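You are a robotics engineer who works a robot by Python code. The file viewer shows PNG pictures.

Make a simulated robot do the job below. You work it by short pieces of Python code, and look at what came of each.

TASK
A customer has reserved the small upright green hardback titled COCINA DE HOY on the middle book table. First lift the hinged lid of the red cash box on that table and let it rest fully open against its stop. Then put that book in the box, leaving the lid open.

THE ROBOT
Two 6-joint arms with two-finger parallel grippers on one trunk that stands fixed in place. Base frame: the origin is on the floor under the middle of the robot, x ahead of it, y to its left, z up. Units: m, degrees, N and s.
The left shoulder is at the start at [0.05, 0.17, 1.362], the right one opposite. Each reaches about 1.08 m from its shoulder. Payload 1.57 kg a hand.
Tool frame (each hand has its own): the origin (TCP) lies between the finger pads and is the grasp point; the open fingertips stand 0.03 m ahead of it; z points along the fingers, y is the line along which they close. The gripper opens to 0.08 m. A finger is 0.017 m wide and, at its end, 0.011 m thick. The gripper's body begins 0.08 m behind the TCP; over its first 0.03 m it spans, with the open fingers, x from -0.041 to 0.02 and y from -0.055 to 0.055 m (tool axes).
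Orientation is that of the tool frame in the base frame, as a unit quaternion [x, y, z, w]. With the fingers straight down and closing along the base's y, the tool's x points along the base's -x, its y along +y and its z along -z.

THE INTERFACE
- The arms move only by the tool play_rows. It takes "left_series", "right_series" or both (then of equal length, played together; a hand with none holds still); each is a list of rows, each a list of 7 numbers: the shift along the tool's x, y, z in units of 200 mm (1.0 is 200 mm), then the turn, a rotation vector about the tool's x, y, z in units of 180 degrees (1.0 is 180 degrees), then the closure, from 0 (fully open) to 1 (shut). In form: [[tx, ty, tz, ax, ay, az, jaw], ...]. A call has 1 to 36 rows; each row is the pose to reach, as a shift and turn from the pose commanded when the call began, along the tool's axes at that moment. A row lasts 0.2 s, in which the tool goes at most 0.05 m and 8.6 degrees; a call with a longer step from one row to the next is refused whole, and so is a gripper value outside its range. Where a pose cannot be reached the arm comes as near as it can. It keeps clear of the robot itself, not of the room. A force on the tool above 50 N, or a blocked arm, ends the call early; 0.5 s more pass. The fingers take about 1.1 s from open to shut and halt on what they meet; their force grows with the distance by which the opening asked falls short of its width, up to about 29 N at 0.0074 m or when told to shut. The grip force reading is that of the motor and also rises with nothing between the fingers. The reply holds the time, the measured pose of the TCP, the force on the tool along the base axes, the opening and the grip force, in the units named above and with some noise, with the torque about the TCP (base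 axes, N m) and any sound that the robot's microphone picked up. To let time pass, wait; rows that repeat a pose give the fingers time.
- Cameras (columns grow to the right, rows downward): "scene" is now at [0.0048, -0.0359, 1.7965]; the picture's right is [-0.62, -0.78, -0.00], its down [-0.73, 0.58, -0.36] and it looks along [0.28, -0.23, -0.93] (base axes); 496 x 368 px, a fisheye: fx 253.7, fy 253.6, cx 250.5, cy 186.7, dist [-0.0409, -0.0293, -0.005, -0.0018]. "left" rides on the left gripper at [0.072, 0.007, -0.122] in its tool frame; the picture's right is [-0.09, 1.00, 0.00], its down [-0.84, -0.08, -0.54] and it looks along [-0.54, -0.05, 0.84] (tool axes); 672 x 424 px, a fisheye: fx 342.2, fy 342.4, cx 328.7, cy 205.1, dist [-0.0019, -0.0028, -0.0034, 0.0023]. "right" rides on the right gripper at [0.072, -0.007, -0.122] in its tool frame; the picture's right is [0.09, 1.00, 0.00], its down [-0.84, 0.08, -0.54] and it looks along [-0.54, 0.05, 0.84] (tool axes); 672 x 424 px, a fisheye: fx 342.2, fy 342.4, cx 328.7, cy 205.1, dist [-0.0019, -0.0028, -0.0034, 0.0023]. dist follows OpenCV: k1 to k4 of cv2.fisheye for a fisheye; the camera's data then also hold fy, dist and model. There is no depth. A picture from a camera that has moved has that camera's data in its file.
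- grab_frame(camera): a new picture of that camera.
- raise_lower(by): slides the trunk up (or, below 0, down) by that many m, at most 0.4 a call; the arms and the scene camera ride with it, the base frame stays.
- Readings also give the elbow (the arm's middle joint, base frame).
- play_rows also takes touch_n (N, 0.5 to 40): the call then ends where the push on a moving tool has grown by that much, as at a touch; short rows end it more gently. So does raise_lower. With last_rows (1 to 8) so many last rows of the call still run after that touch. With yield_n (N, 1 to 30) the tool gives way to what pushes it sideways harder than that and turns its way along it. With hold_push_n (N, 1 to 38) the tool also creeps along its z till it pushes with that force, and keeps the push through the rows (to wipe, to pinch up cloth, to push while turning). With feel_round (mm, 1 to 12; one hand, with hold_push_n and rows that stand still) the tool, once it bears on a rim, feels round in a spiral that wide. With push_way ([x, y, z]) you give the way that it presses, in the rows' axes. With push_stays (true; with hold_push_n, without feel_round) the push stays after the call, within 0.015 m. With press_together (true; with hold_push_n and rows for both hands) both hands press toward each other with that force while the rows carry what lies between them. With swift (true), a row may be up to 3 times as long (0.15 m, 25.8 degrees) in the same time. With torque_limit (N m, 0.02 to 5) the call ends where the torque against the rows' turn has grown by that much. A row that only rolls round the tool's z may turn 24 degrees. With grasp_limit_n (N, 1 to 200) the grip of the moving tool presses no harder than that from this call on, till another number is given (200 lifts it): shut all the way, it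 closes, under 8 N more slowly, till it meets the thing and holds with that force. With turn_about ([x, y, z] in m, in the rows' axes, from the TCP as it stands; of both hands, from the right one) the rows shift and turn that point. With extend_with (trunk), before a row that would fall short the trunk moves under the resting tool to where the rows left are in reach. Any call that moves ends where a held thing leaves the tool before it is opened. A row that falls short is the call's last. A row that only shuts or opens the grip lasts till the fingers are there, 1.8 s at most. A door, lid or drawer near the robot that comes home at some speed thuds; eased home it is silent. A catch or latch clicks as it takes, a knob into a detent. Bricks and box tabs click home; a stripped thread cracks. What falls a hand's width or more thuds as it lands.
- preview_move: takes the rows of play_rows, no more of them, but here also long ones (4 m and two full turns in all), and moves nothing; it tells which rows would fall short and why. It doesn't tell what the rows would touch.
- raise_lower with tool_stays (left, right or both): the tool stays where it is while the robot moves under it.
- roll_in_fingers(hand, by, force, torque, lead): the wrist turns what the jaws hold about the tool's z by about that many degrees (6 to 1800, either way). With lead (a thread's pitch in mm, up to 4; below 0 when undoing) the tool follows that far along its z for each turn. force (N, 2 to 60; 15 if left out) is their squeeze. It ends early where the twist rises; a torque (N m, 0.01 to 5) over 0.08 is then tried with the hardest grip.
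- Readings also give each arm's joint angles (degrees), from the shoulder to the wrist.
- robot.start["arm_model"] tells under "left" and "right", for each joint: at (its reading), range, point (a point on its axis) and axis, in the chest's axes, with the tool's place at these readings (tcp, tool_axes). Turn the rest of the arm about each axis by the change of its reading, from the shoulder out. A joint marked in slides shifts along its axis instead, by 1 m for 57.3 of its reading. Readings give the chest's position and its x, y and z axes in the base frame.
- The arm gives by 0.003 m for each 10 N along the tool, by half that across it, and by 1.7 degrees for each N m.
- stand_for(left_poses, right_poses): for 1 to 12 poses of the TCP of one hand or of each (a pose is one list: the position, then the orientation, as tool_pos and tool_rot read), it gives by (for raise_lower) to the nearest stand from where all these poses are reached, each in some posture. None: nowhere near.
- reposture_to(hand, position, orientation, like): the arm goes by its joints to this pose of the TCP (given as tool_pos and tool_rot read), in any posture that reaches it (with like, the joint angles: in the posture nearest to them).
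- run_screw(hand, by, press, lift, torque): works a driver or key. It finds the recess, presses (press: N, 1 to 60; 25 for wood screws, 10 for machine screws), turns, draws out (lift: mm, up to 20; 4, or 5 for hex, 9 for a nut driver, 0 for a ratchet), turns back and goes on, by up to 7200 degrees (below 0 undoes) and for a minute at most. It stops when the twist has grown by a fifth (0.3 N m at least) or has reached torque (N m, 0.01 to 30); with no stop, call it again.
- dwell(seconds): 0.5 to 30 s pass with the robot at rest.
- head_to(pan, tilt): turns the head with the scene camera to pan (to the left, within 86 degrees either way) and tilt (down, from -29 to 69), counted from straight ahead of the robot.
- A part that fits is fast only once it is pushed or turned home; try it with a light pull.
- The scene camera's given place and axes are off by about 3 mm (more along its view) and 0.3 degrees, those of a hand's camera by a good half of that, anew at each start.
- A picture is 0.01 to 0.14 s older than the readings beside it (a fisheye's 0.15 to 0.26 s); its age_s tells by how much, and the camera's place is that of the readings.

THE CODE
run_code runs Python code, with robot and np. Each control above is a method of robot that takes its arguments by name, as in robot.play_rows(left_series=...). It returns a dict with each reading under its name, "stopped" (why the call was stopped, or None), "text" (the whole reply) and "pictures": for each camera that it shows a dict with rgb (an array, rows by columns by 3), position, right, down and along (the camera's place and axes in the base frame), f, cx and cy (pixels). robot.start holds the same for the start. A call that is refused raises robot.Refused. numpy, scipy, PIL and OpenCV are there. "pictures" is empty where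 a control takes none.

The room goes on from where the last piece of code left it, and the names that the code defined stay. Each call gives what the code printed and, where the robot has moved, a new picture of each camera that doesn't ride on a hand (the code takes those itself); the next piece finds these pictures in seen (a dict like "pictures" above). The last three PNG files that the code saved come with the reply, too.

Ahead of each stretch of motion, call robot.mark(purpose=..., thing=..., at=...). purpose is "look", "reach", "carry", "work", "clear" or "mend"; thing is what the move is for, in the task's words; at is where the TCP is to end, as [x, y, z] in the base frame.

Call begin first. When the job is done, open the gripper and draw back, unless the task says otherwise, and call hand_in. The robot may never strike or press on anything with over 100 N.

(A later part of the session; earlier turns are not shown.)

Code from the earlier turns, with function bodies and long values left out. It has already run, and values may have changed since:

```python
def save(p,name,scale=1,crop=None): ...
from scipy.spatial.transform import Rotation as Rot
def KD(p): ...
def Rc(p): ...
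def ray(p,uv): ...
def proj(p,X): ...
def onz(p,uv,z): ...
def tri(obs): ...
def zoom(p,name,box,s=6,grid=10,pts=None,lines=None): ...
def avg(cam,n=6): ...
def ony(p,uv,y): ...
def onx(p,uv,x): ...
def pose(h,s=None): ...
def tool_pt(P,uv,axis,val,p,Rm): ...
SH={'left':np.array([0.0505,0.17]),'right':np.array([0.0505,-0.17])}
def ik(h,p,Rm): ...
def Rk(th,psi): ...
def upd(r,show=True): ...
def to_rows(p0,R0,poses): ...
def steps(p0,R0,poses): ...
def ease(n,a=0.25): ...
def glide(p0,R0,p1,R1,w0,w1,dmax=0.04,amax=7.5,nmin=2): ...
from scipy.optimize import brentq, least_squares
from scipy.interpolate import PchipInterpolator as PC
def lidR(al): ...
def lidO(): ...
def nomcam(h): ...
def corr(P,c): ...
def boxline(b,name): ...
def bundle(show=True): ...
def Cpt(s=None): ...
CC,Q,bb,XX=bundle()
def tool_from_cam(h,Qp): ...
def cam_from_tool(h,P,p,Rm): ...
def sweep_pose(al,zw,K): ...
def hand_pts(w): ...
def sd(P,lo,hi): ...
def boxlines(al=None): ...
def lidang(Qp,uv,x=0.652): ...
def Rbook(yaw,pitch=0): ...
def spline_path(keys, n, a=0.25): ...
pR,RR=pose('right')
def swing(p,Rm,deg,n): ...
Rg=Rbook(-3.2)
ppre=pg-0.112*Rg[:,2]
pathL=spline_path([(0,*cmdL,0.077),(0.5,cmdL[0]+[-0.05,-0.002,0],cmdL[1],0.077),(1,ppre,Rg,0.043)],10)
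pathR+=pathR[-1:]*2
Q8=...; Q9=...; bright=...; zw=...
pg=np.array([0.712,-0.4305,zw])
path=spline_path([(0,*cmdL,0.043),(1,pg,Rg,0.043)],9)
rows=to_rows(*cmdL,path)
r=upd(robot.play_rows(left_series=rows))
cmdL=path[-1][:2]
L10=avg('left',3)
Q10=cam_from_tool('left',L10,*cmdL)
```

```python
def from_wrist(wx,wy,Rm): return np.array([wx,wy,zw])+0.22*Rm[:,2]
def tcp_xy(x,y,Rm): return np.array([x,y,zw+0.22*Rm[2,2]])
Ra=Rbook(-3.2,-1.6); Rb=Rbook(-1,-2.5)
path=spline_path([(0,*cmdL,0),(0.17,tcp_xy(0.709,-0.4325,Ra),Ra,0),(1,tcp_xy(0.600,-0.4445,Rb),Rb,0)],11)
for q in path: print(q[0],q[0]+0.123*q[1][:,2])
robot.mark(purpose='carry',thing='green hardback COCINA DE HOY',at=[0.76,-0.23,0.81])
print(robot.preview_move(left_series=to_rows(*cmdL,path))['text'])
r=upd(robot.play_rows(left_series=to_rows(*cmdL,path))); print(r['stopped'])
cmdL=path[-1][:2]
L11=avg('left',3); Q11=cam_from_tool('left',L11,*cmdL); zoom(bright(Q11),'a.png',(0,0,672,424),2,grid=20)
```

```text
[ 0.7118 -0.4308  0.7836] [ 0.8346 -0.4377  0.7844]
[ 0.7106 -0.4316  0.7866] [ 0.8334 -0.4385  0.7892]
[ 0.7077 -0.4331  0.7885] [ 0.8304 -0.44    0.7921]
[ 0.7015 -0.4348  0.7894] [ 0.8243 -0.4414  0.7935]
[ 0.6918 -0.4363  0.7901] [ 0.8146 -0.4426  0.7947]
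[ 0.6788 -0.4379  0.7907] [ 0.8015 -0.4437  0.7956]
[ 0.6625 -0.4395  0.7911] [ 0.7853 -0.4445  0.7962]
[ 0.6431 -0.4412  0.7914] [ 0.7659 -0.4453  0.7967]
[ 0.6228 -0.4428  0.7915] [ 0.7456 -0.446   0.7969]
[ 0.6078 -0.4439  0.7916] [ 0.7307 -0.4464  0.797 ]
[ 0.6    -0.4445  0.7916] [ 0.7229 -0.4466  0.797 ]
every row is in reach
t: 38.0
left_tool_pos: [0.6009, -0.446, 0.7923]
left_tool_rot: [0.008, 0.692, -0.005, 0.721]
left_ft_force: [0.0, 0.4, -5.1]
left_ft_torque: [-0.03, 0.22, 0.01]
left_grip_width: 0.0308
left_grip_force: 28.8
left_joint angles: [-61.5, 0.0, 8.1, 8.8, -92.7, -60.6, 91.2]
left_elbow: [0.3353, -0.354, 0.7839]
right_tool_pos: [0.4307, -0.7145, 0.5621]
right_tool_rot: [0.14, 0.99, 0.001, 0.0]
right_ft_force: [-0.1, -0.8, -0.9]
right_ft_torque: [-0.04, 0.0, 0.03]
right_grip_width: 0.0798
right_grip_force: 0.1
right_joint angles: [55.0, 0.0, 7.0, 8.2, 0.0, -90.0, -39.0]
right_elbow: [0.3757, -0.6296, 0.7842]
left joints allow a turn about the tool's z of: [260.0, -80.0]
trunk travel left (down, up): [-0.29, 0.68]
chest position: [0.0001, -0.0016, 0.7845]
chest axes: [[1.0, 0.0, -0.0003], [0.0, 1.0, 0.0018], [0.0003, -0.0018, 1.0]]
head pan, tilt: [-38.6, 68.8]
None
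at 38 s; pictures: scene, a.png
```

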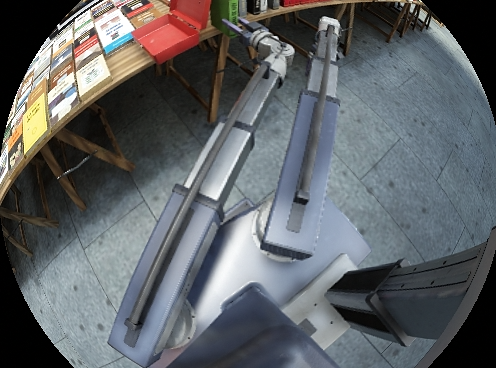

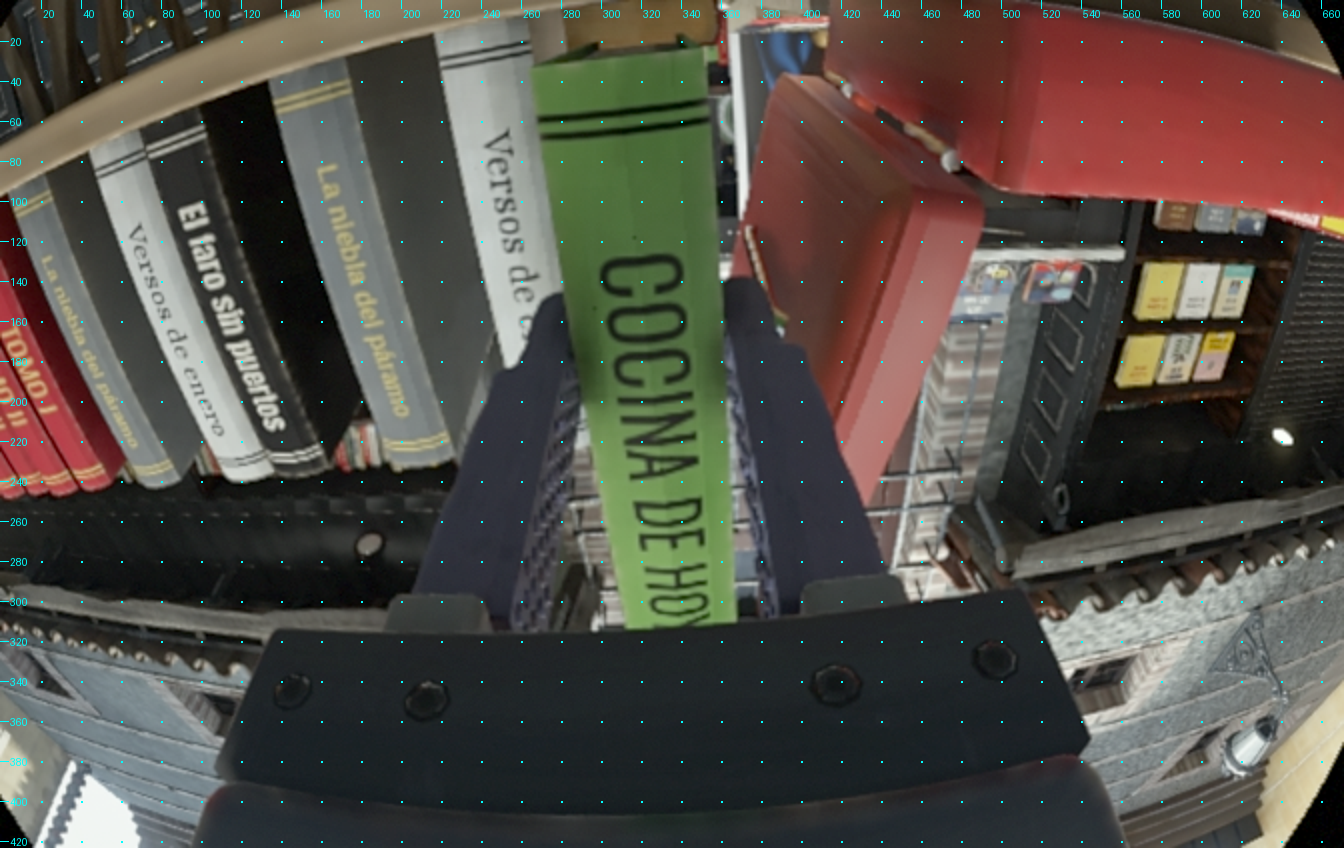

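```python
from scipy.optimize import minimize
def fk(h,j,z):
    yaw,rad,roll,pitch,tw=j
    Rm=(Rot.from_euler('z',yaw,degrees=True)*Rot.from_euler('x',roll,degrees=True)*Rot.from_euler('y',pitch-90,degrees=True)).as_matrix()@np.diag([-1,1,-1.])@Rot.from_euler('z',tw,degrees=True).as_matrix()
    w=np.array([*(SH[h]+rad*np.array([np.cos(np.radians(yaw)),np.sin(np.radians(yaw))])),z])
    return w+0.22*Rm[:,2],Rm
bookpts=np.array([[x,y,z] for x in np.linspace(-0.1065,0.068,10) for y in (-0.016,0.016) for z in np.linspace(-0.005,0.121,8)])
hp=hand_pts(0.031); allpts=np.vstack([bookpts,hp['lo'][::3],hp['up'][::3],hp['body'],hp['cam']])
def clear(p,Rm,pts=allpts):
    W=p+pts@Rm.T; Ld=(W-lidO())@lidR(105)
    return np.array([sd(Ld,[0,0,0],[0.25,0.173,0.028]),sd(W,[0.65,-0.349,0.6],[0.9,-0.182,0.772]),sd(W,[0.69,-1.2,0.6],[0.84,-0.48,0.89]),sd(W,[0.68,-1,0.6],[1.5,1,0.745])])
ZW2=0.988; ZF=0.716; YB=-0.346
def rigid(yc,zc,z_w,x=0.761):
    b=brentq(lambda b:0.341*np.sin(b)+0.0158*np.cos(b)-(z_w-zc),0,1.4); Rm=Rk(90-np.degrees(b),0)
    return np.array([x,yc,zc])-Rm@np.array([0,0.0158,0.121]),Rm
hov=rigid(-0.305,0.80,ZW2)
J=lambda p,Rm: ik('left',p,Rm)[[0,1,3,4,5]]
j0=J(*cmdL); j3=J(*hov); print(j0,j3)
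print('lift',[np.round(clear(cmdL[0]+[0,0,d],cmdL[1])[[0,2]],3) for d in (0,0.05,0.1,0.15,0.2)])
sc=np.array([10,0.1,20,20,20.])
def bez(v,s):
    j1=j0+(j3-j0)/3+v[:5]*sc; j2=j0+2*(j3-j0)/3+v[5:]*sc
    return (1-s)**3*j0+3*(1-s)**2*s*j1+3*(1-s)*s*s*j2+s**3*j3
ss=np.linspace(0,1,31)
def cost(v):
    js=[bez(v,s) for s in ss]; ps=[fk('left',j,ZW2) for j in js]
    c=30*sum(np.sum((a[0]-b[0])**2)+0.15**2*np.sum((a[1]-b[1])**2)/2 for a,b in zip(ps,ps[1:]))
    for s,j,q in zip(ss,js,ps):
        need=min(0.04,0.008+0.25*s,0.028+0.2*(1-s)); c+=3000*np.sum(np.maximum(0,need-clear(*q))**2)+0.002*max(0,27-j[3])**2+100*max(0,0.43-j[1])**2
    return c
o=minimize(cost,np.array([0,-1,1.5,-1.5,0,0,-1.5,0,-2.5,0.]),method='BFGS',options=dict(maxiter=40)); vb=o.x; print(o.fun,vb)
for s in np.linspace(0,1,21):
    q=fk('left',bez(vb,s),ZW2); print(round(s,2),np.round(bez(vb,s),2),np.round(q[0],3),np.round(clear(*q),3))
```

```text
[-61.6321   0.694   92.8681  60.6628 -91.4061] [-14.9766   0.7355 -58.3585  77.17    -7.7916]
lift [array([0.014, 0.017]), array([0.006, 0.017]), array([0.008, 0.017]), array([0.006, 0.017]), array([0.007, 0.042])]
1.0411235672306665 [ 3.0413 -5.4279  2.6391 -1.7486  1.1793  1.6363 -1.6002 -3.4473 -4.0223
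 -1.3149]
0.0 [-61.63   0.69  92.87  60.66 -91.41] [ 0.6   -0.444  0.998] [0.006 0.179 0.047 0.188]
0.05 [-55.07   0.62  91.96  56.18 -84.22] [ 0.626 -0.335  0.994] [0.049 0.153 0.143 0.181]
0.1 [-49.13   0.56  88.71  51.64 -78.02] [ 0.638 -0.245  0.984] [0.127 0.14  0.227 0.167]
0.15 [-43.81   0.51  83.39  47.15 -72.7 ] [ 0.641 -0.174  0.969] [0.187 0.118 0.288 0.145]
0.2 [-39.05   0.48  76.27  42.81 -68.15] [ 0.639 -0.12   0.953] [0.232 0.113 0.334 0.119]
0.25 [-34.84   0.45  67.63  38.72 -64.25] [ 0.636 -0.082  0.936] [0.267 0.117 0.369 0.094]
0.3 [-31.13   0.44  57.75  34.99 -60.89] [ 0.634 -0.058  0.921] [0.283 0.119 0.395 0.073]
0.35 [-27.9    0.43  46.88  31.71 -57.96] [ 0.635 -0.044  0.909] [0.28  0.113 0.407 0.056]
0.4 [-25.12   0.43  35.32  28.99 -55.35] [ 0.64  -0.038  0.901] [0.269 0.101 0.396 0.044]
0.45 [-22.75   0.44  23.33  26.93 -52.93] [ 0.65  -0.039  0.897] [0.253 0.086 0.38  0.04 ]
0.5 [-20.76   0.45  11.19  25.63 -50.62] [ 0.664 -0.043  0.895] [0.234 0.07  0.36  0.041]
0.55 [-19.13   0.47  -0.83  25.2  -48.28] [ 0.682 -0.051  0.894] [0.215 0.058 0.339 0.047]
0.6 [-17.81   0.49 -12.45  25.74 -45.81] [ 0.703 -0.061  0.895] [0.196 0.048 0.317 0.055]
0.65 [-16.78   0.52 -23.41  27.35 -43.09] [ 0.724 -0.075  0.895] [0.176 0.038 0.294 0.064]
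0.7 [-16.01   0.55 -33.42  30.13 -40.02] [ 0.745 -0.093  0.896] [0.154 0.045 0.268 0.072]
0.75 [-15.46   0.58 -42.22  34.19 -36.47] [ 0.764 -0.114  0.896] [0.13  0.053 0.24  0.08 ]
0.8 [-15.1    0.61 -49.52  39.62 -32.35] [ 0.779 -0.137  0.897] [0.103 0.059 0.211 0.086]
0.85 [-14.91   0.65 -55.06  46.53 -27.53] [ 0.787 -0.162  0.897] [0.077 0.058 0.183 0.084]
0.9 [-14.84   0.68 -58.56  55.03 -21.91] [ 0.788 -0.185  0.894] [0.054 0.053 0.161 0.078]
0.95 [-14.88   0.71 -59.75  65.21 -15.36] [ 0.78  -0.202  0.887] [0.04  0.043 0.15  0.07 ]
1.0 [-14.98   0.74 -58.36  77.17  -7.79] [ 0.761 -0.209  0.875] [0.044 0.028 0.159 0.055]
at 38 s; pictures: none, as the robot has not moved
```

```python
print(onx(Q8,(349.5,150),0.665),onx(Q9,(355.5,280),0.665),onx(Q8,(349,100),0.88))
print('book +y face',[cmdL[0]+cmdL[1]@np.array([0,0.0158,z]) for z in (0.055,0.121)])
print('hinge in 9/11',onx(Q9,(449,99),0.686),onx(Q11,(475.5,79),0.686),onx(Q10,(539,186),0.686),tri([(Q9,(449,99)),(Q10,(539,186)),(Q11,(475.5,79))]))
print('table top edge',onx(Q10,(310,30),0.688),onx(Q11,(200,19),0.684))
print('book bottom',tool_pt(Q11,(310,27),2,-0.004,*cmdL))
```

```text
[ 0.665  -0.4152  0.9031] [ 0.665  -0.4173  0.9023] [ 0.88   -0.4171  0.9324]
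book +y face [array([ 0.6552, -0.4297,  0.794 ]), array([ 0.7211, -0.4308,  0.7969])]
hinge in 9/11 [ 0.686  -0.3501  0.7709] [ 0.686  -0.3482  0.7714] [ 0.686  -0.3515  0.7698] (array([ 0.6898, -0.3482,  0.7722]), [array([1.2, 0.4]), array([1.6, 0.1]), array([-2.2, -0.3])])
table top edge [ 0.688  -0.4267  0.7169] [ 0.684  -0.5132  0.7182]
book bottom [ 0.065   0.0015 -0.004 ]
at 38 s; pictures: none, as the robot has not moved
```

```python
ZF=0.720; ZW2=0.992
dz=ZW2-zw
r=upd(robot.raise_lower(by=float(dz))); zw+=dz; cmdL=(cmdL[0]+[0,0,dz],cmdL[1]); print(cmdL[0],r['stopped'])
hov=rigid(-0.305,0.802,zw); j0=J(*cmdL); j3=J(*hov)
sf=np.linspace(0,1,401); js=np.array([bez(vb,s) for s in sf]); pf=[fk('left',j,zw) for j in js]
dl=[np.sqrt((np.linalg.norm(a[0]-b[0])/0.04)**2+(np.degrees(Rot.from_matrix(a[1].T@b[1]).magnitude())/7.5)**2+((ja[2]-jb[2])/14)**2) for a,b,ja,jb in zip(pf,pf[1:],js,js[1:])]
cl=np.concatenate([[0],np.cumsum(dl)]); print(cl[-1])
path=[(*fk('left',bez(vb,np.interp(e*cl[-1],cl,sf)),zw),0) for e in ease(32,0.15)]
print(steps(*cmdL,path),np.min([clear(*q[:2]) for q in path],0))
pv=robot.preview_move(left_series=to_rows(*cmdL,path))['text']; print(pv)
L12=avg('left',2); S12=avg('scene',3); save(L12,'left.png',1.5); zoom(S12,'b.png',(120,0,300,130),6,grid=0)
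```

```text
t: 40.7
left_tool_pos: [0.6019, -0.4473, 1.0035]
left_tool_rot: [0.007, 0.691, -0.006, 0.722]
left_ft_force: [0.5, 0.4, -4.1]
left_ft_torque: [0.02, 0.28, 0.01]
left_grip_width: 0.0308
left_grip_force: 28.5
left_joint angles: [-61.5, 0.0, 8.1, 8.8, -92.9, -60.6, 91.5]
left_elbow: [0.3344, -0.3539, 0.9952]
right_tool_pos: [0.4302, -0.715, 0.7734]
right_tool_rot: [0.14, 0.99, 0.001, 0.0]
right_ft_force: [0.5, -0.6, -0.3]
right_ft_torque: [0.01, 0.02, 0.02]
right_grip_width: 0.0798
right_grip_force: 0.0
right_joint angles: [55.0, 0.0, 7.0, 8.2, 0.0, -90.0, -39.0]
right_elbow: [0.3749, -0.6323, 0.9939]
trunk travel left (down, up): [-0.5, 0.47]
chest position: [0.0007, -0.0021, 0.9941]
chest axes: [[1.0, 0.0, -0.0003], [0.0, 1.0, 0.0018], [0.0003, -0.0018, 1.0]]
head pan, tilt: [-38.6, 68.8]
[ 0.6    -0.4445  1.0016] None
33.22801178634548
[np.float64(0.045258103560367954), np.float64(8.101743767027552)] [-0.0035  0.0298  0.0556  0.0436]
every row is in reach
at 41 s; pictures: scene, left.png, b.png
```

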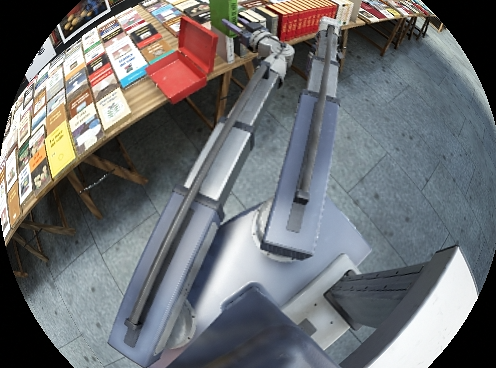

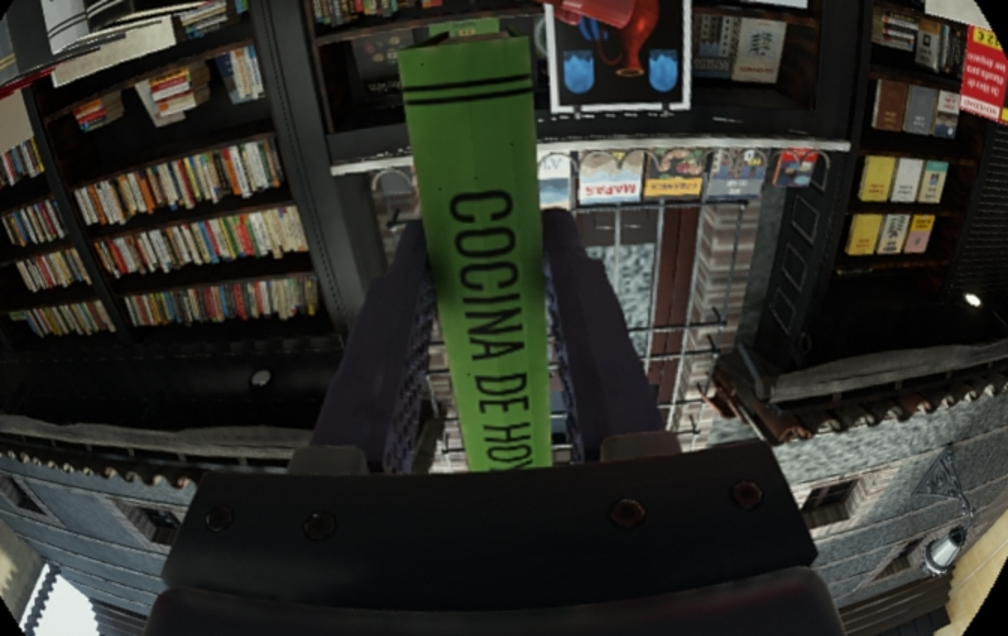

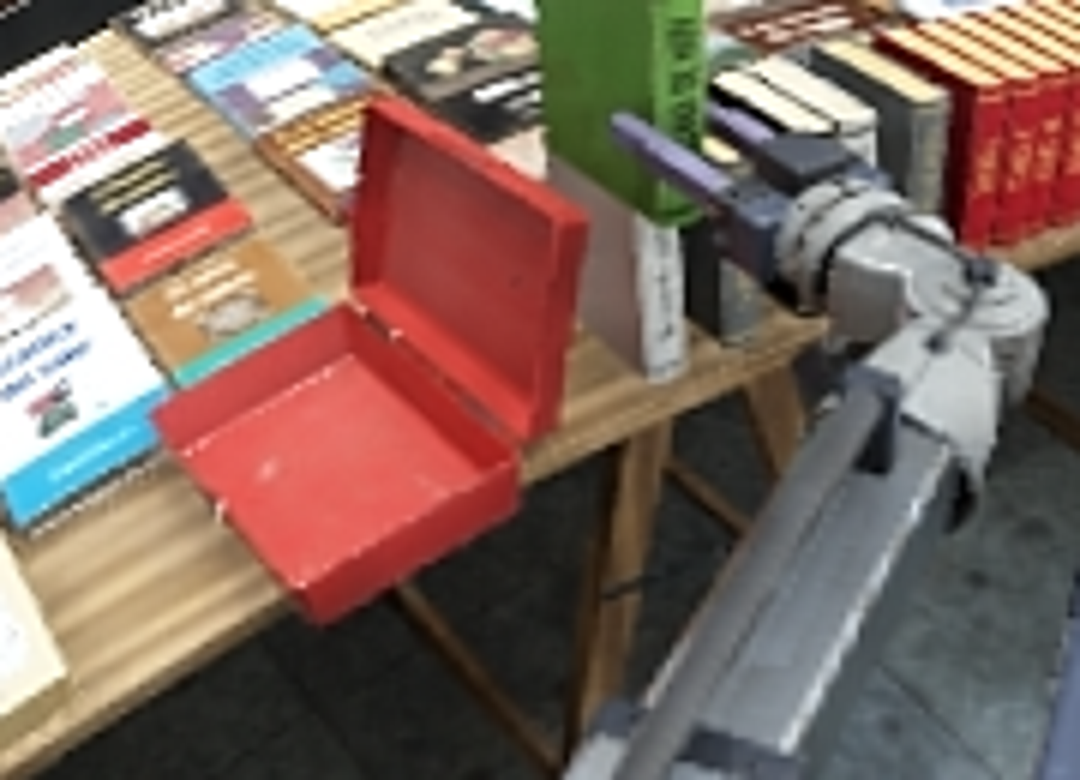

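```python
N=36
tt=np.linspace(0,N,N*10+1)
v=np.clip((tt-0.8)/4.5,0,1)*np.clip(0.12+(N-tt)/5,0,1); e=np.cumsum(v); e=(e-e[0])/(e[-1]-e[0])
bump=PC([0,1,2,3.5,6,12,13,N],[0,2.5,6.5,9.5,9.5,0,0,0])(tt)
fine=[(*fk('left',bez(vb,np.interp(a*cl[-1],cl,sf))+[0,0,b,0,-0.5*b],zw),0) for a,b in zip(e,bump)]
path=fine[10::10]
cs=np.array([clear(*q[:2]) for q in fine]); print(np.round(cs[:100:4,0],3),cs[5:].min(0),steps(*cmdL,path))
pv=robot.preview_move(left_series=to_rows(*cmdL,path))['text']; print(pv)
m=steps(*cmdL,path)
if 'every row' in pv and cs[15:].min()>0.018 and cs.min()>0.005 and m[0]<0.05 and m[1]<8.6:
    r=upd(robot.play_rows(left_series=to_rows(*cmdL,path))); print(r['stopped'])
    cmdL=path[-1][:2]; print(cmdL[0])
    L13=avg('left',4); Q13=cam_from_tool('left',L13,*cmdL); S13=corr(avg('scene',4),CC['scene'])
    zoom(bright(Q13,0.8),'a.png',(0,0,672,424),2,grid=20,lines=boxlines(105)); zoom(S13,'b.png',(110,0,260,120),8,grid=10)
```

```text
[0.007 0.009 0.013 0.018 0.025 0.029 0.031 0.033 0.033 0.033 0.034 0.03
 0.03  0.037 0.051 0.066 0.082 0.098 0.111 0.122 0.134 0.146 0.157 0.169
 0.181] [0.0101 0.0298 0.0554 0.0436] [np.float64(0.04315251265145042), np.float64(7.4840013717622496)]
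every row is in reach
t: 48.4
left_tool_pos: [0.7619, -0.211, 0.8795]
left_tool_rot: [-0.002, 0.871, -0.49, 0.005]
left_ft_force: [-0.1, -0.1, -5.1]
left_ft_torque: [0.25, 0.1, -0.02]
left_grip_width: 0.0306
left_grip_force: 28.9
left_joint angles: [-15.1, 0.0, 9.3, 9.9, 57.9, -76.6, 7.9]
left_elbow: [0.6618, 0.0046, 0.9936]
right_tool_pos: [0.4305, -0.7151, 0.7732]
right_tool_rot: [0.14, 0.99, 0.001, -0.001]
right_ft_force: [-0.7, -0.2, 0.5]
right_ft_torque: [-0.01, 0.0, -0.02]
right_grip_width: 0.0798
right_grip_force: 0.1
right_joint angles: [55.1, 0.0, 7.0, 8.2, 0.1, -90.0, -39.1]
right_elbow: [0.374, -0.6325, 0.995]
left joints allow a turn about the tool's z of: [180.0, -160.0]
trunk travel left (down, up): [-0.5, 0.47]
chest position: [0.0005, -0.0013, 0.9943]
chest axes: [[1.0, 0.0, -0.0008], [0.0, 1.0, 0.0012], [0.0008, -0.0012, 1.0]]
head pan, tilt: [-38.6, 68.8]
None
[ 0.761  -0.2096  0.8781]
at 48 s; pictures: scene, a.png, b.png
```

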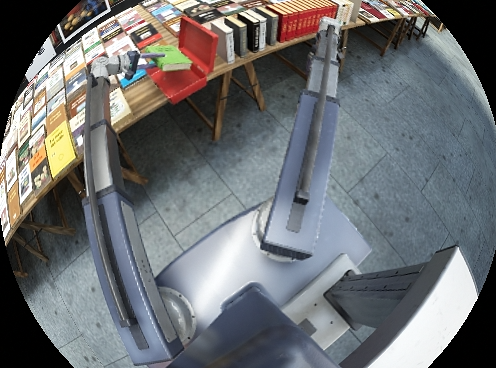

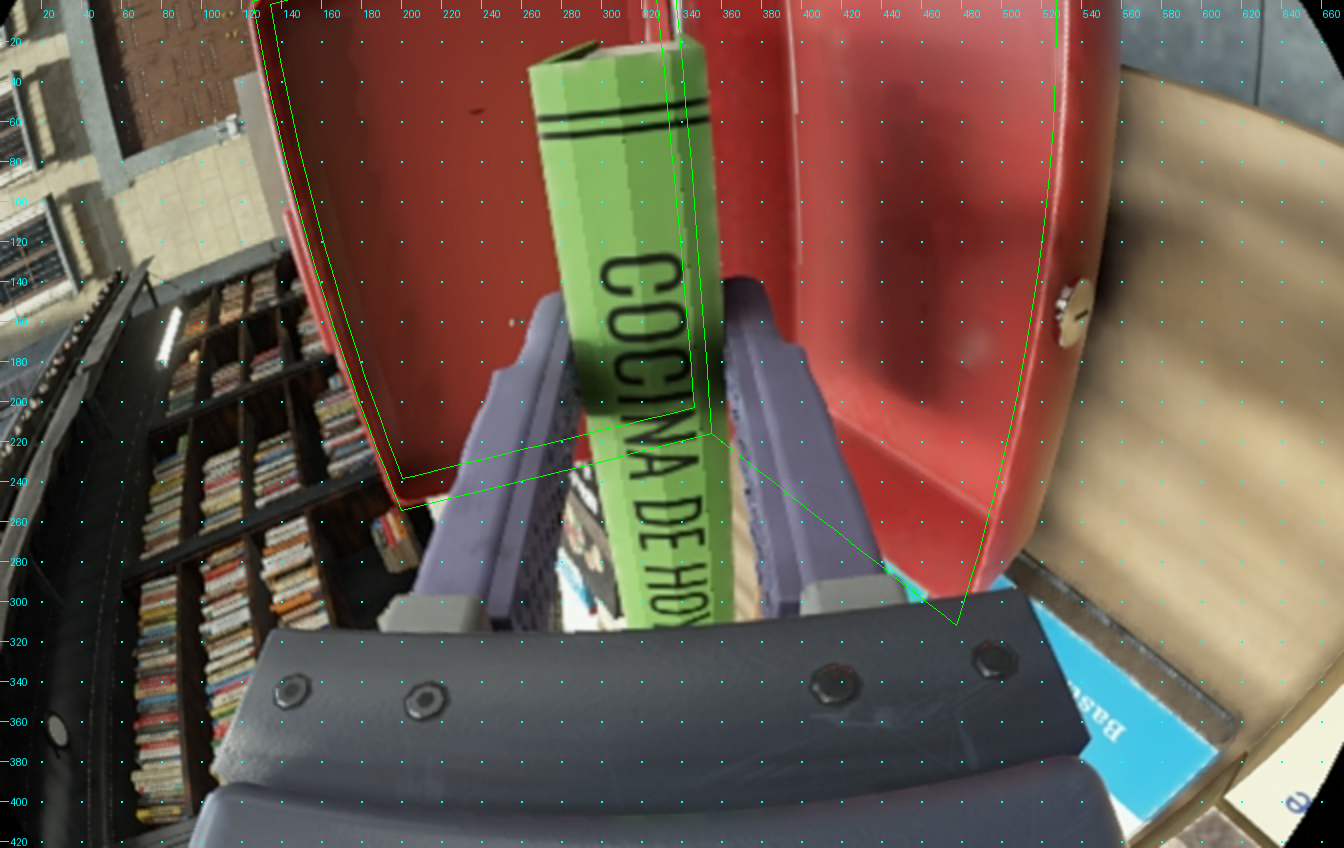

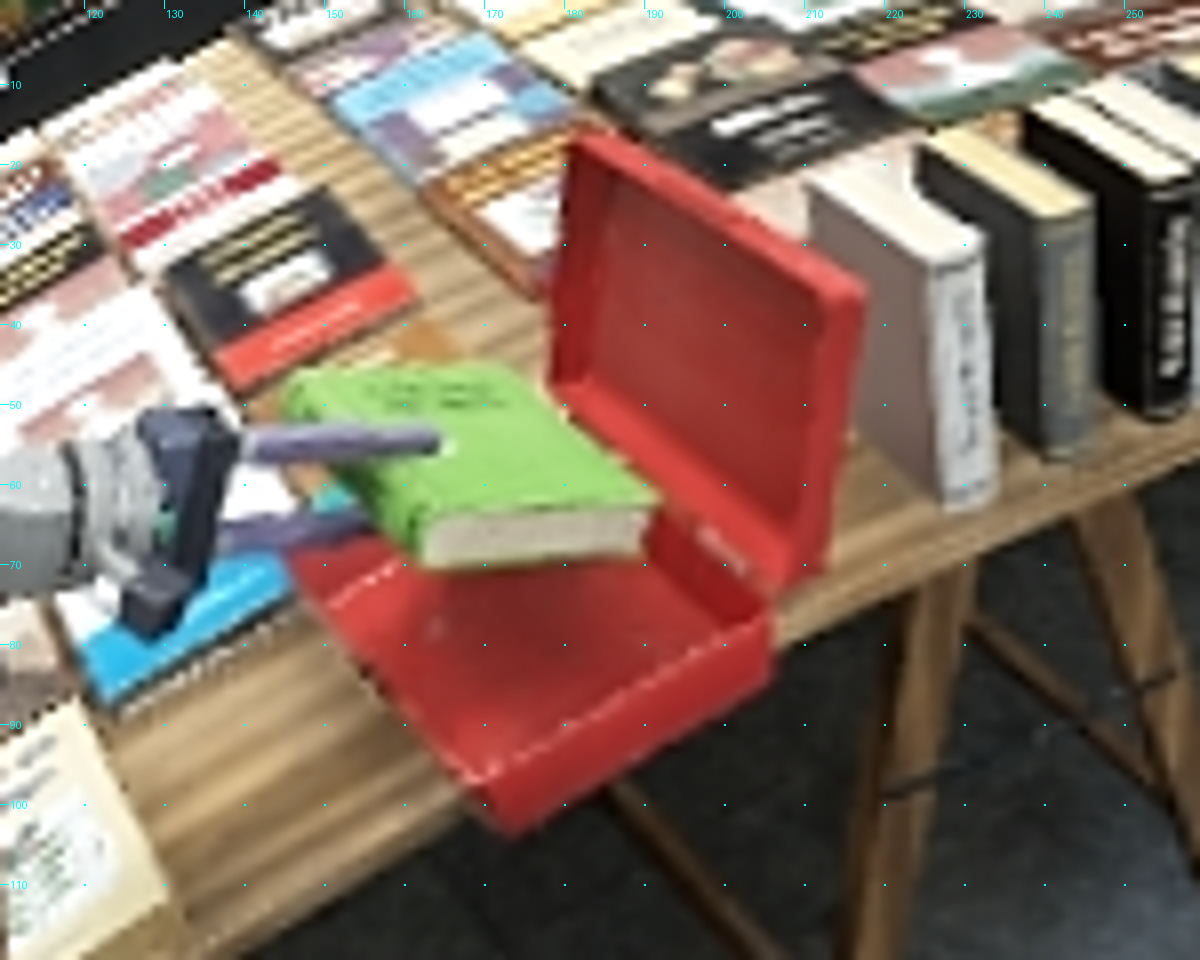

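```python
Qr=corr(L13,CC['left'])
print(tool_from_cam('left',Qr)[0],pose('left')[0],cmdL[0], np.degrees(Rot.from_matrix(pose('left')[1]@cmdL[1].T).as_rotvec()))
for nm,Qp in (('cmd',Q13),('read',Qr)):
    print(nm,'blue',proj(Qp,XX['blue']),'key',proj(Qp,XX['key']+[0,-0.002,0]))
    print(' front rim',[onz(Qp,uv,0.7715) for uv in [(531.5,20),(528,100),(510,220),(487,292)]])
    print(' floor/back',[onz(Qp,uv,0.721) for uv in [(395,20),(399,125)]], 'back rim',onz(Qp,(340,5),0.7715))
    print(' floor/far',[onz(Qp,uv,0.721) for uv in [(430,213),(488,254)]])
print('fore-edge corners',tool_pt(Q13,(298,20),1,-0.0158,*cmdL),tool_pt(Q13,(345,15.5),1,0.0158,*cmdL))
zoom(bright(Qr,0.8),'a.png',(260,0,570,200),4,grid=10)
```

```text
[ 0.7619 -0.2115  0.8791] [ 0.7619 -0.211   0.8795] [ 0.761  -0.2096  0.8781] [ 0.111  -0.3868  0.4813]
cmd blue [[609.555  376.4111]] key [[537.2092 159.1764]]
 front rim [array([ 0.6942, -0.1821,  0.7715]), array([ 0.7355, -0.1811,  0.7715]), array([ 0.8095, -0.1793,  0.7715]), array([ 0.8753, -0.1818,  0.7715])]
 floor/back [array([ 0.7046, -0.3403,  0.721 ]), array([ 0.8072, -0.3399,  0.721 ])] back rim [ 0.6882 -0.3501  0.7715]
 floor/far [array([ 0.8866, -0.2922,  0.721 ]), array([ 0.8907, -0.2166,  0.721 ])]
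read blue [[611.9516 375.5228]] key [[540.7264 158.0612]]
 front rim [array([ 0.6953, -0.1846,  0.7715]), array([ 0.7369, -0.1835,  0.7715]), array([ 0.8114, -0.1815,  0.7715]), array([ 0.8779, -0.1839,  0.7715])]
 floor/back [array([ 0.7066, -0.3431,  0.721 ]), array([ 0.8096, -0.3427,  0.721 ])] back rim [ 0.6899 -0.3532  0.7715]
 floor/far [array([ 0.8895, -0.2948,  0.721 ]), array([ 0.8934, -0.2187,  0.721 ])]
fore-edge corners [ 0.0639 -0.0158  0.1576] [0.0665 0.0158 0.0474]
at 48 s; pictures: a.png
```

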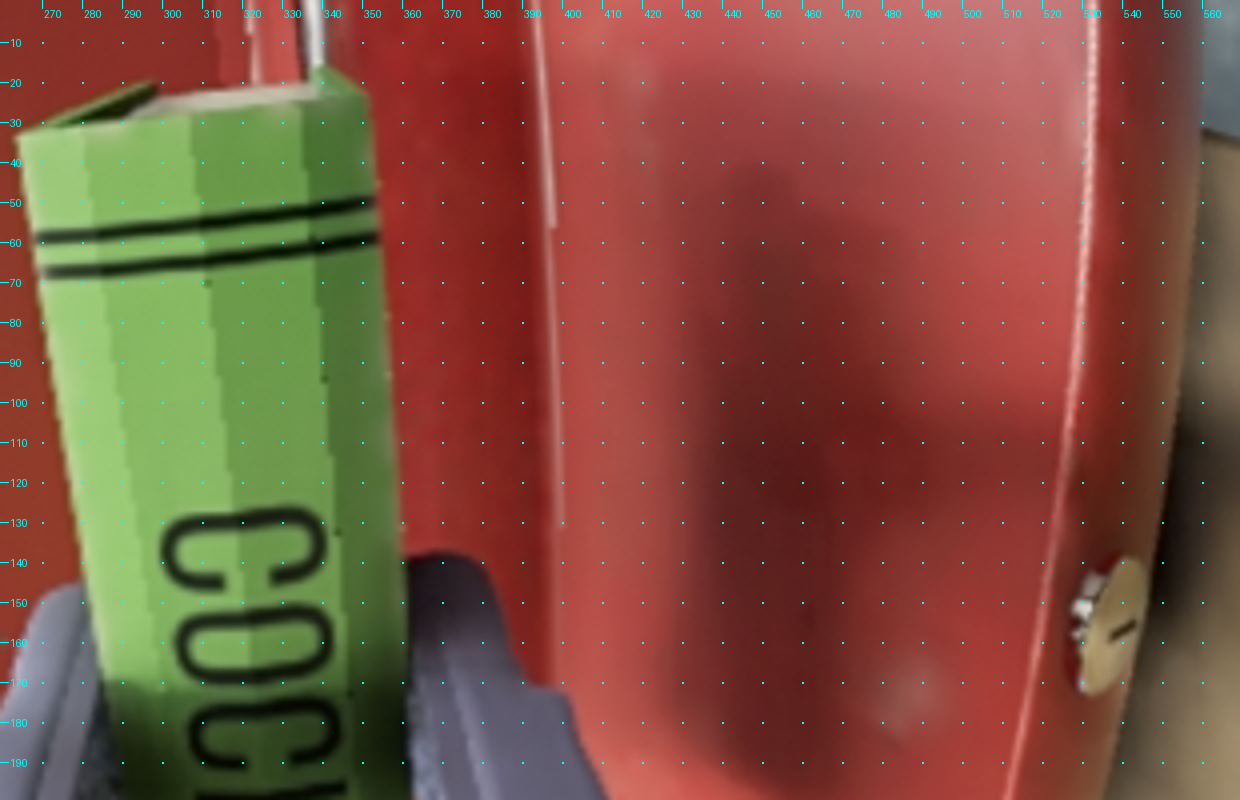

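```python
zs=PC([0,1,4,10,13,18],[0.802,0.799,0.780,0.735,0.724,0.7165])(np.arange(1,19))
ys=np.interp(zs,[0.735,0.802],[-0.3165,-0.305])
path=[(*rigid(y,z,zw),0) for y,z in zip(ys,zs)]
print(steps(*cmdL,path))
robot.mark(purpose='carry',thing='green hardback COCINA DE HOY',at=[float(v) for v in path[-1][0]])
pb,Rbf=pose('left')
r=upd(robot.play_rows(left_series=to_rows(*cmdL,path),touch_n=3)); print(r['stopped'])
pa,Ra=pose('left'); off=cmdL[0]-pb
print('now',pa+off,'target',path[-1][0],'corner',pa+off+Ra@np.array([0,0.0158,0.121]),'beta',np.degrees(np.arcsin(-Ra[2,2])),np.degrees(np.arcsin(-path[-1][1][2,2])))
L14=avg('left',4); Q14=corr(L14,CC['left']); S14=corr(avg('scene',4),CC['scene'])
zoom(bright(Q14,0.8),'a.png',(0,0,672,424),2,grid=20); zoom(S14,'b.png',(110,0,260,120),8,grid=0)
```

```text
[np.float64(0.007224073292906006), np.float64(1.9298946912647572)]
t: 52.5
left_tool_pos: [0.7632, -0.2504, 0.8265]
left_tool_rot: [-0.001, 0.938, -0.348, 0.002]
left_ft_force: [0.5, 0.4, -4.2]
left_ft_torque: [0.17, 0.17, 0.02]
left_grip_width: 0.0306
left_grip_force: 29.2
left_joint angles: [-21.3, 0.0, 10.1, 10.7, 38.7, -76.0, 16.4]
left_elbow: [0.6672, -0.0704, 0.9931]
right_tool_pos: [0.4304, -0.7152, 0.7731]
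right_tool_rot: [0.14, 0.99, 0.001, -0.001]
right_ft_force: [0.2, -0.3, 0.6]
right_ft_torque: [0.01, 0.0, 0.0]
right_grip_width: 0.0798
right_grip_force: 0.0
right_joint angles: [55.1, 0.0, 7.0, 8.2, 0.1, -90.0, -39.1]
right_elbow: [0.374, -0.6325, 0.995]
left joints allow a turn about the tool's z of: [180.0, -150.0]
trunk travel left (down, up): [-0.5, 0.47]
chest position: [0.0004, -0.0014, 0.9942]
chest axes: [[1.0, -0.0001, -0.0008], [0.0001, 1.0, 0.0013], [0.0008, -0.0013, 1.0]]
head pan, tilt: [-38.6, 68.8]
stopped in row 16 (left hand): the force on the tool changed by as much as was asked; the commanded pose now lies on the row's line, as far along as the tool got
stopped in row 16 (left hand): the force on the tool changed by as much as was asked; the commanded pose now lies on the row's line, as far along as the tool got
now [ 0.7623 -0.249   0.8251] target [ 0.761  -0.2529  0.8207] corner [ 0.7628 -0.316   0.7231] beta 49.28948171779482 51.1560361351135
at 53 s; pictures: scene, a.png, b.png
```

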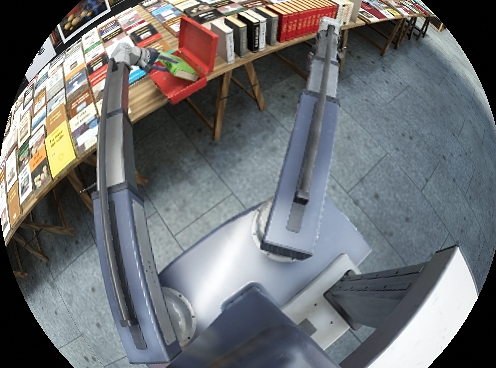

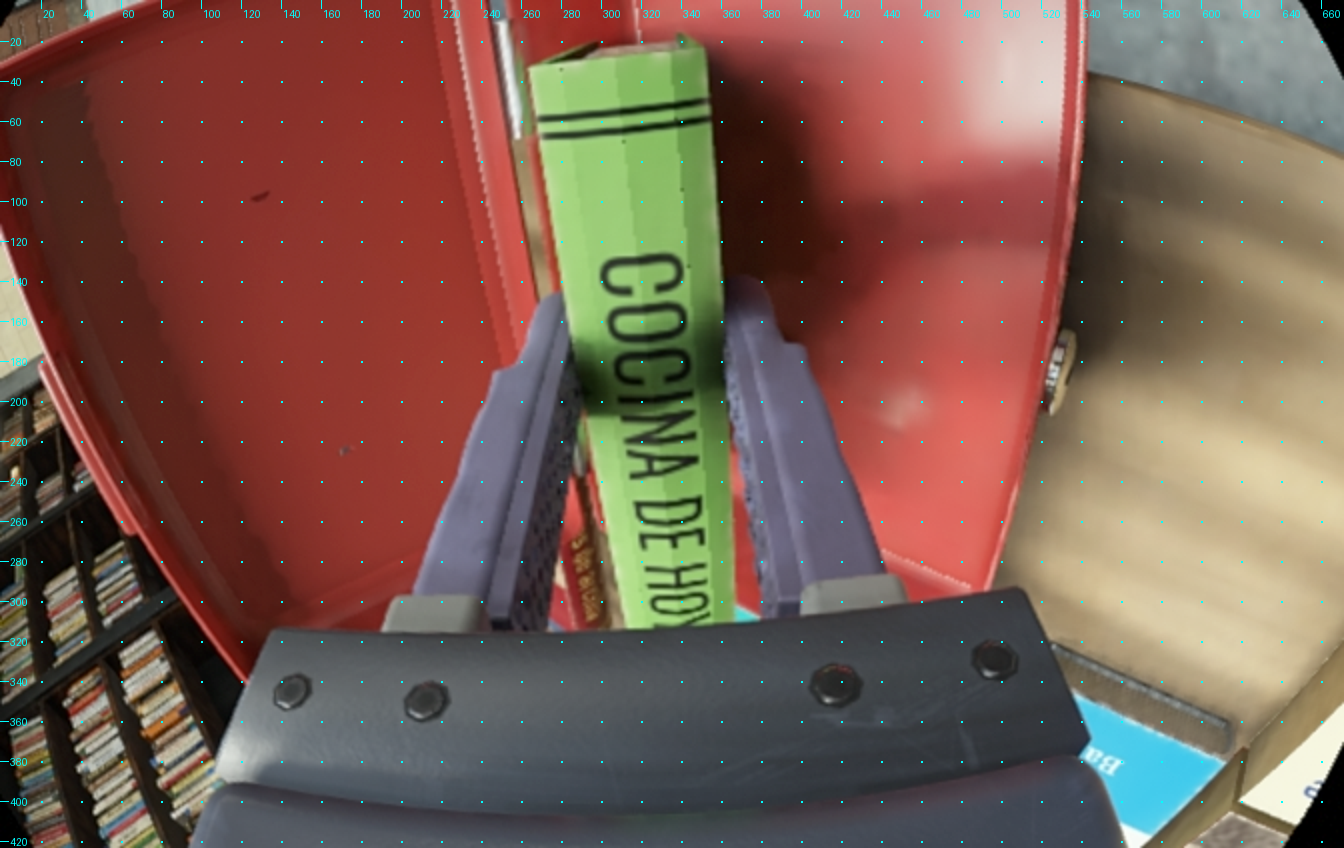

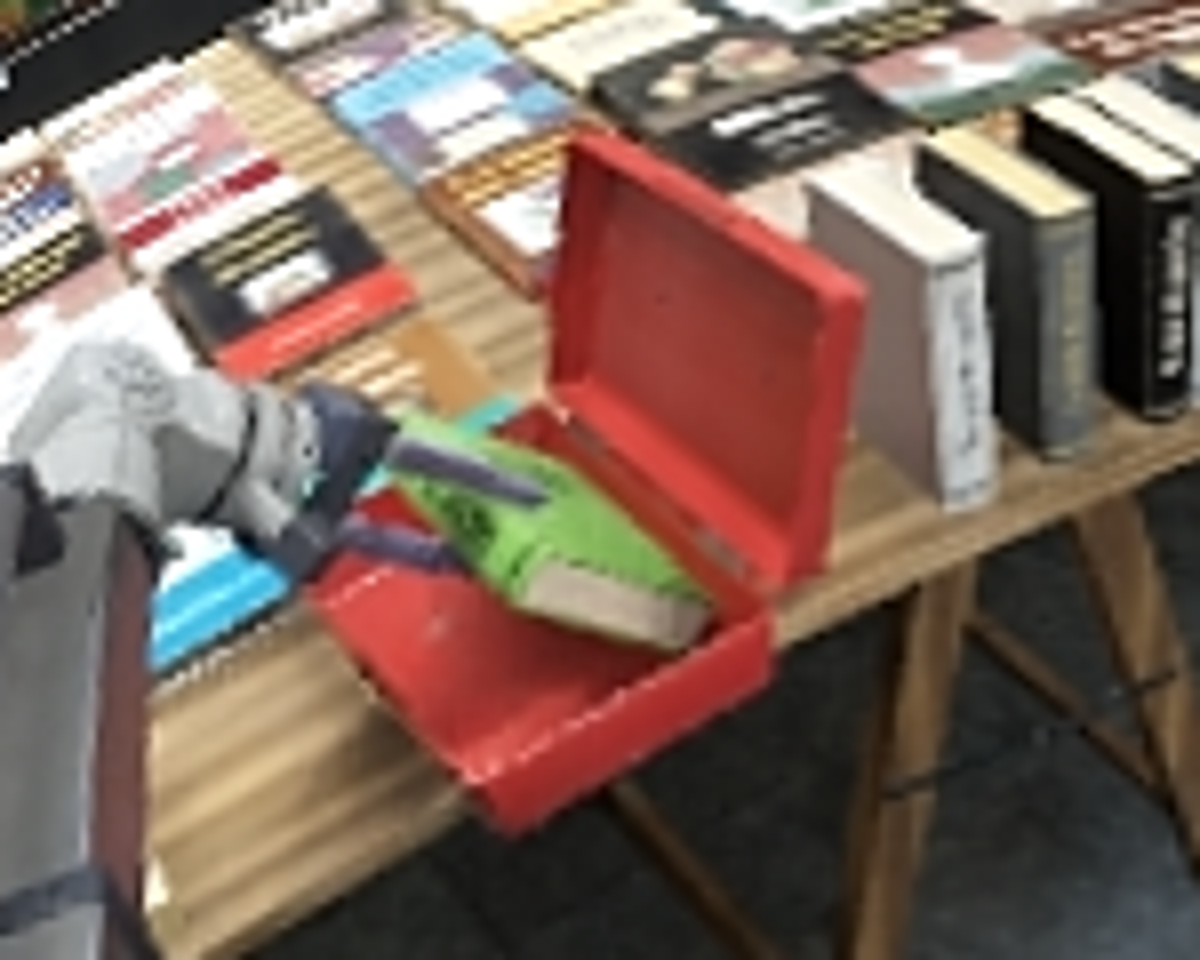

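```python
pc,Rcur=tool_from_cam('left',Q14); print(pc,pose('left')[0])
print('front rim',[onz(Q14,uv,0.7725) for uv in [(541,20),(536,100),(511,235),(494,290)]],'back rim',[onz(Q14,uv,0.7725) for uv in [(258,10),(270,105)]])
zr=(pc-0.22*Rcur[:,2])[2]; piv=pc+Rcur@np.array([0,0.0158,0.121]); b0=np.degrees(np.arcsin(-Rcur[2,2])); print(zr,piv,b0)
Ln=0.123
def from_E(E,s,w):
    f=lambda b: E[1]-s*np.sin(b)+0.25*np.sin(b)+(w/2+0.0005)*np.cos(b)-zr
    b=brentq(f,0.3,1.38); Rm=Rk(90-np.degrees(b),0)
    return np.array([pc[0]-0.0008,E[0],E[1]])-Rm@np.array([0,w/2+0.0005,0.03-s]),Rm,w
rim=np.array([onz(Q14,(536,100),0.7725)[1]-0.0005,0.7725])
def rimclr(p,Rm,w): return (np.array([p[0],*rim])-p)@Rm[:,1]-w/2
k=np.arange(0,21)
bs=PC([0,2,9,18,20],[b0,b0-2.5,31,18.7,18])(k); ps_=PC([0,8,18,20],[0,0,-0.015,-0.016])(k)
s_=PC([0,3,12,20],[0.032,0.032,0.018,0.017])(k); w_=PC([0,1,2,9,20],[0.0306,0.0315,0.038,0.08,0.08])(k)
path=[]
for i in k:
    E=np.array([piv[1]+ps_[i]+Ln*np.cos(np.radians(bs[i])),piv[2]+Ln*np.sin(np.radians(bs[i]))])
    q=from_E(E,s_[i],w_[i]); path.append(q)
    be=np.degrees(np.arcsin(-q[1][2,2])); de=np.radians(be-bs[i])
    print(i,E,q[0],round(be,1),'w',round(q[2],3),'need',round(0.0316/np.cos(de)+s_[i]*np.tan(de),3),'rim',round(rimclr(*q),4))
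```

```text
[ 0.7632 -0.2516  0.826 ] [ 0.7632 -0.2504  0.8265]
front rim [array([ 0.695 , -0.1829,  0.7725]), array([ 0.7272, -0.1825,  0.7725]), array([ 0.7945, -0.1822,  0.7725]), array([ 0.834 , -0.1826,  0.7725])] back rim [array([ 0.6879, -0.3439,  0.7725]), array([ 0.7532, -0.3468,  0.7725])]
0.9928347079576134 [ 0.7637 -0.3186  0.724 ] 49.30016793368429
0 [-0.2384  0.8173] [ 0.7624 -0.2516  0.826 ] 49.3 w 0.031 need 0.032 rim 0.0716
1 [-0.2365  0.8157] [ 0.7624 -0.2503  0.8246] 49.9 w 0.032 need 0.033 rim 0.0692
2 [-0.2344  0.8137] [ 0.7624 -0.2506  0.8247] 49.8 w 0.038 need 0.033 rim 0.0663
3 [-0.2316  0.811 ] [ 0.7624 -0.2505  0.8242] 50.0 w 0.045 need 0.035 rim 0.0624
4 [-0.2283  0.8076] [ 0.7624 -0.25    0.8236] 50.3 w 0.053 need 0.036 rim 0.0578
5 [-0.2248  0.8036] [ 0.7624 -0.2488  0.823 ] 50.5 w 0.061 need 0.038 rim 0.0525
6 [-0.2213  0.7994] [ 0.7624 -0.2472  0.8223] 50.8 w 0.068 need 0.039 rim 0.0472
7 [-0.2181  0.795 ] [ 0.7624 -0.2452  0.8214] 51.2 w 0.074 need 0.04 rim 0.042
8 [-0.2153  0.7909] [ 0.7624 -0.2429  0.8201] 51.7 w 0.078 need 0.042 rim 0.0373
9 [-0.2135  0.7874] [ 0.7624 -0.2407  0.8184] 52.4 w 0.08 need 0.043 rim 0.0337
10 [-0.2126  0.7841] [ 0.7624 -0.2392  0.8163] 53.4 w 0.08 need 0.044 rim 0.0312
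11 [-0.2123  0.7809] [ 0.7624 -0.2387  0.8136] 54.6 w 0.08 need 0.045 rim 0.0292
12 [-0.2125  0.7776] [ 0.7624 -0.2394  0.8102] 56.1 w 0.08 need 0.047 rim 0.0278
13 [-0.2131  0.7745] [ 0.7624 -0.2409  0.8063] 58.0 w 0.08 need 0.05 rim 0.027
14 [-0.2139  0.7716] [ 0.7624 -0.2426  0.8026] 59.8 w 0.08 need 0.053 rim 0.0267
15 [-0.2148  0.7689] [ 0.7624 -0.2445  0.7992] 61.7 w 0.08 need 0.056 rim 0.0267
16 [-0.2157  0.7666] [ 0.7624 -0.2463  0.7961] 63.4 w 0.08 need 0.06 rim 0.0271
17 [-0.2165  0.7647] [ 0.7624 -0.2478  0.7935] 64.9 w 0.08 need 0.063 rim 0.0276
18 [-0.2171  0.7634] [ 0.7624 -0.2489  0.7917] 66.1 w 0.08 need 0.065 rim 0.0279
19 [-0.2173  0.7626] [ 0.7624 -0.2495  0.7903] 67.0 w 0.08 need 0.067 rim 0.0282
20 [-0.2176  0.762 ] [ 0.7624 -0.2501  0.7895] 67.6 w 0.08 need 0.069 rim 0.0284
at 53 s; pictures: none, as the robot has not moved
```

```python
ps_=PC([0,8,18,20],[0,0,-0.0135,-0.0145])(k)
path=[]
for i in k[1:]:
    E=np.array([piv[1]+ps_[i]+Ln*np.cos(np.radians(bs[i])),piv[2]+Ln*np.sin(np.radians(bs[i]))])
    path.append(from_E(E,s_[i],w_[i]))
robot.mark(purpose='carry',thing='green hardback COCINA DE HOY',at=[float(v) for v in path[-1][0]])
r=upd(robot.play_rows(left_series=to_rows(pc,Rcur,path))); print(r['stopped'],path[-1][0])
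cmdL=path[-1][:2]
L15=avg('left',4); Q15=corr(L15,CC['left']); S15=corr(avg('scene',4),CC['scene'])
zoom(bright(Q15,0.8),'a.png',(0,0,672,424),2,grid=20); zoom(S15,'b.png',(110,0,260,120),8,grid=0)
```

```text
t: 57.0
left_tool_pos: [0.7619, -0.2465, 0.7893]
left_tool_rot: [-0.002, 0.982, -0.189, 0.002]
left_ft_force: [1.4, 5.3, -1.6]
left_ft_torque: [0.12, -0.05, -0.05]
left_grip_width: 0.0791
left_grip_force: 2.6
left_joint angles: [-25.1, 0.0, 10.7, 11.3, 19.9, -80.8, 23.8]
left_elbow: [0.6684, -0.1207, 0.9957]
right_tool_pos: [0.4303, -0.715, 0.7734]
right_tool_rot: [0.14, 0.99, 0.001, 0.0]
right_ft_force: [0.7, 1.0, -0.2]
right_ft_torque: [0.02, 0.01, 0.02]
right_grip_width: 0.0798
right_grip_force: 0.1
right_joint angles: [55.1, 0.0, 7.0, 8.2, 0.1, -90.0, -39.1]
right_elbow: [0.374, -0.6325, 0.995]
left joints allow a turn about the tool's z of: [190.0, -140.0]
trunk travel left (down, up): [-0.5, 0.47]
chest position: [0.0003, -0.001, 0.9943]
chest axes: [[1.0, 0.0, -0.0006], [0.0, 1.0, 0.001], [0.0006, -0.001, 1.0]]
head pan, tilt: [-38.6, 68.8]
None [ 0.7624 -0.2486  0.7895]
at 57 s; pictures: scene, a.png, b.png
```

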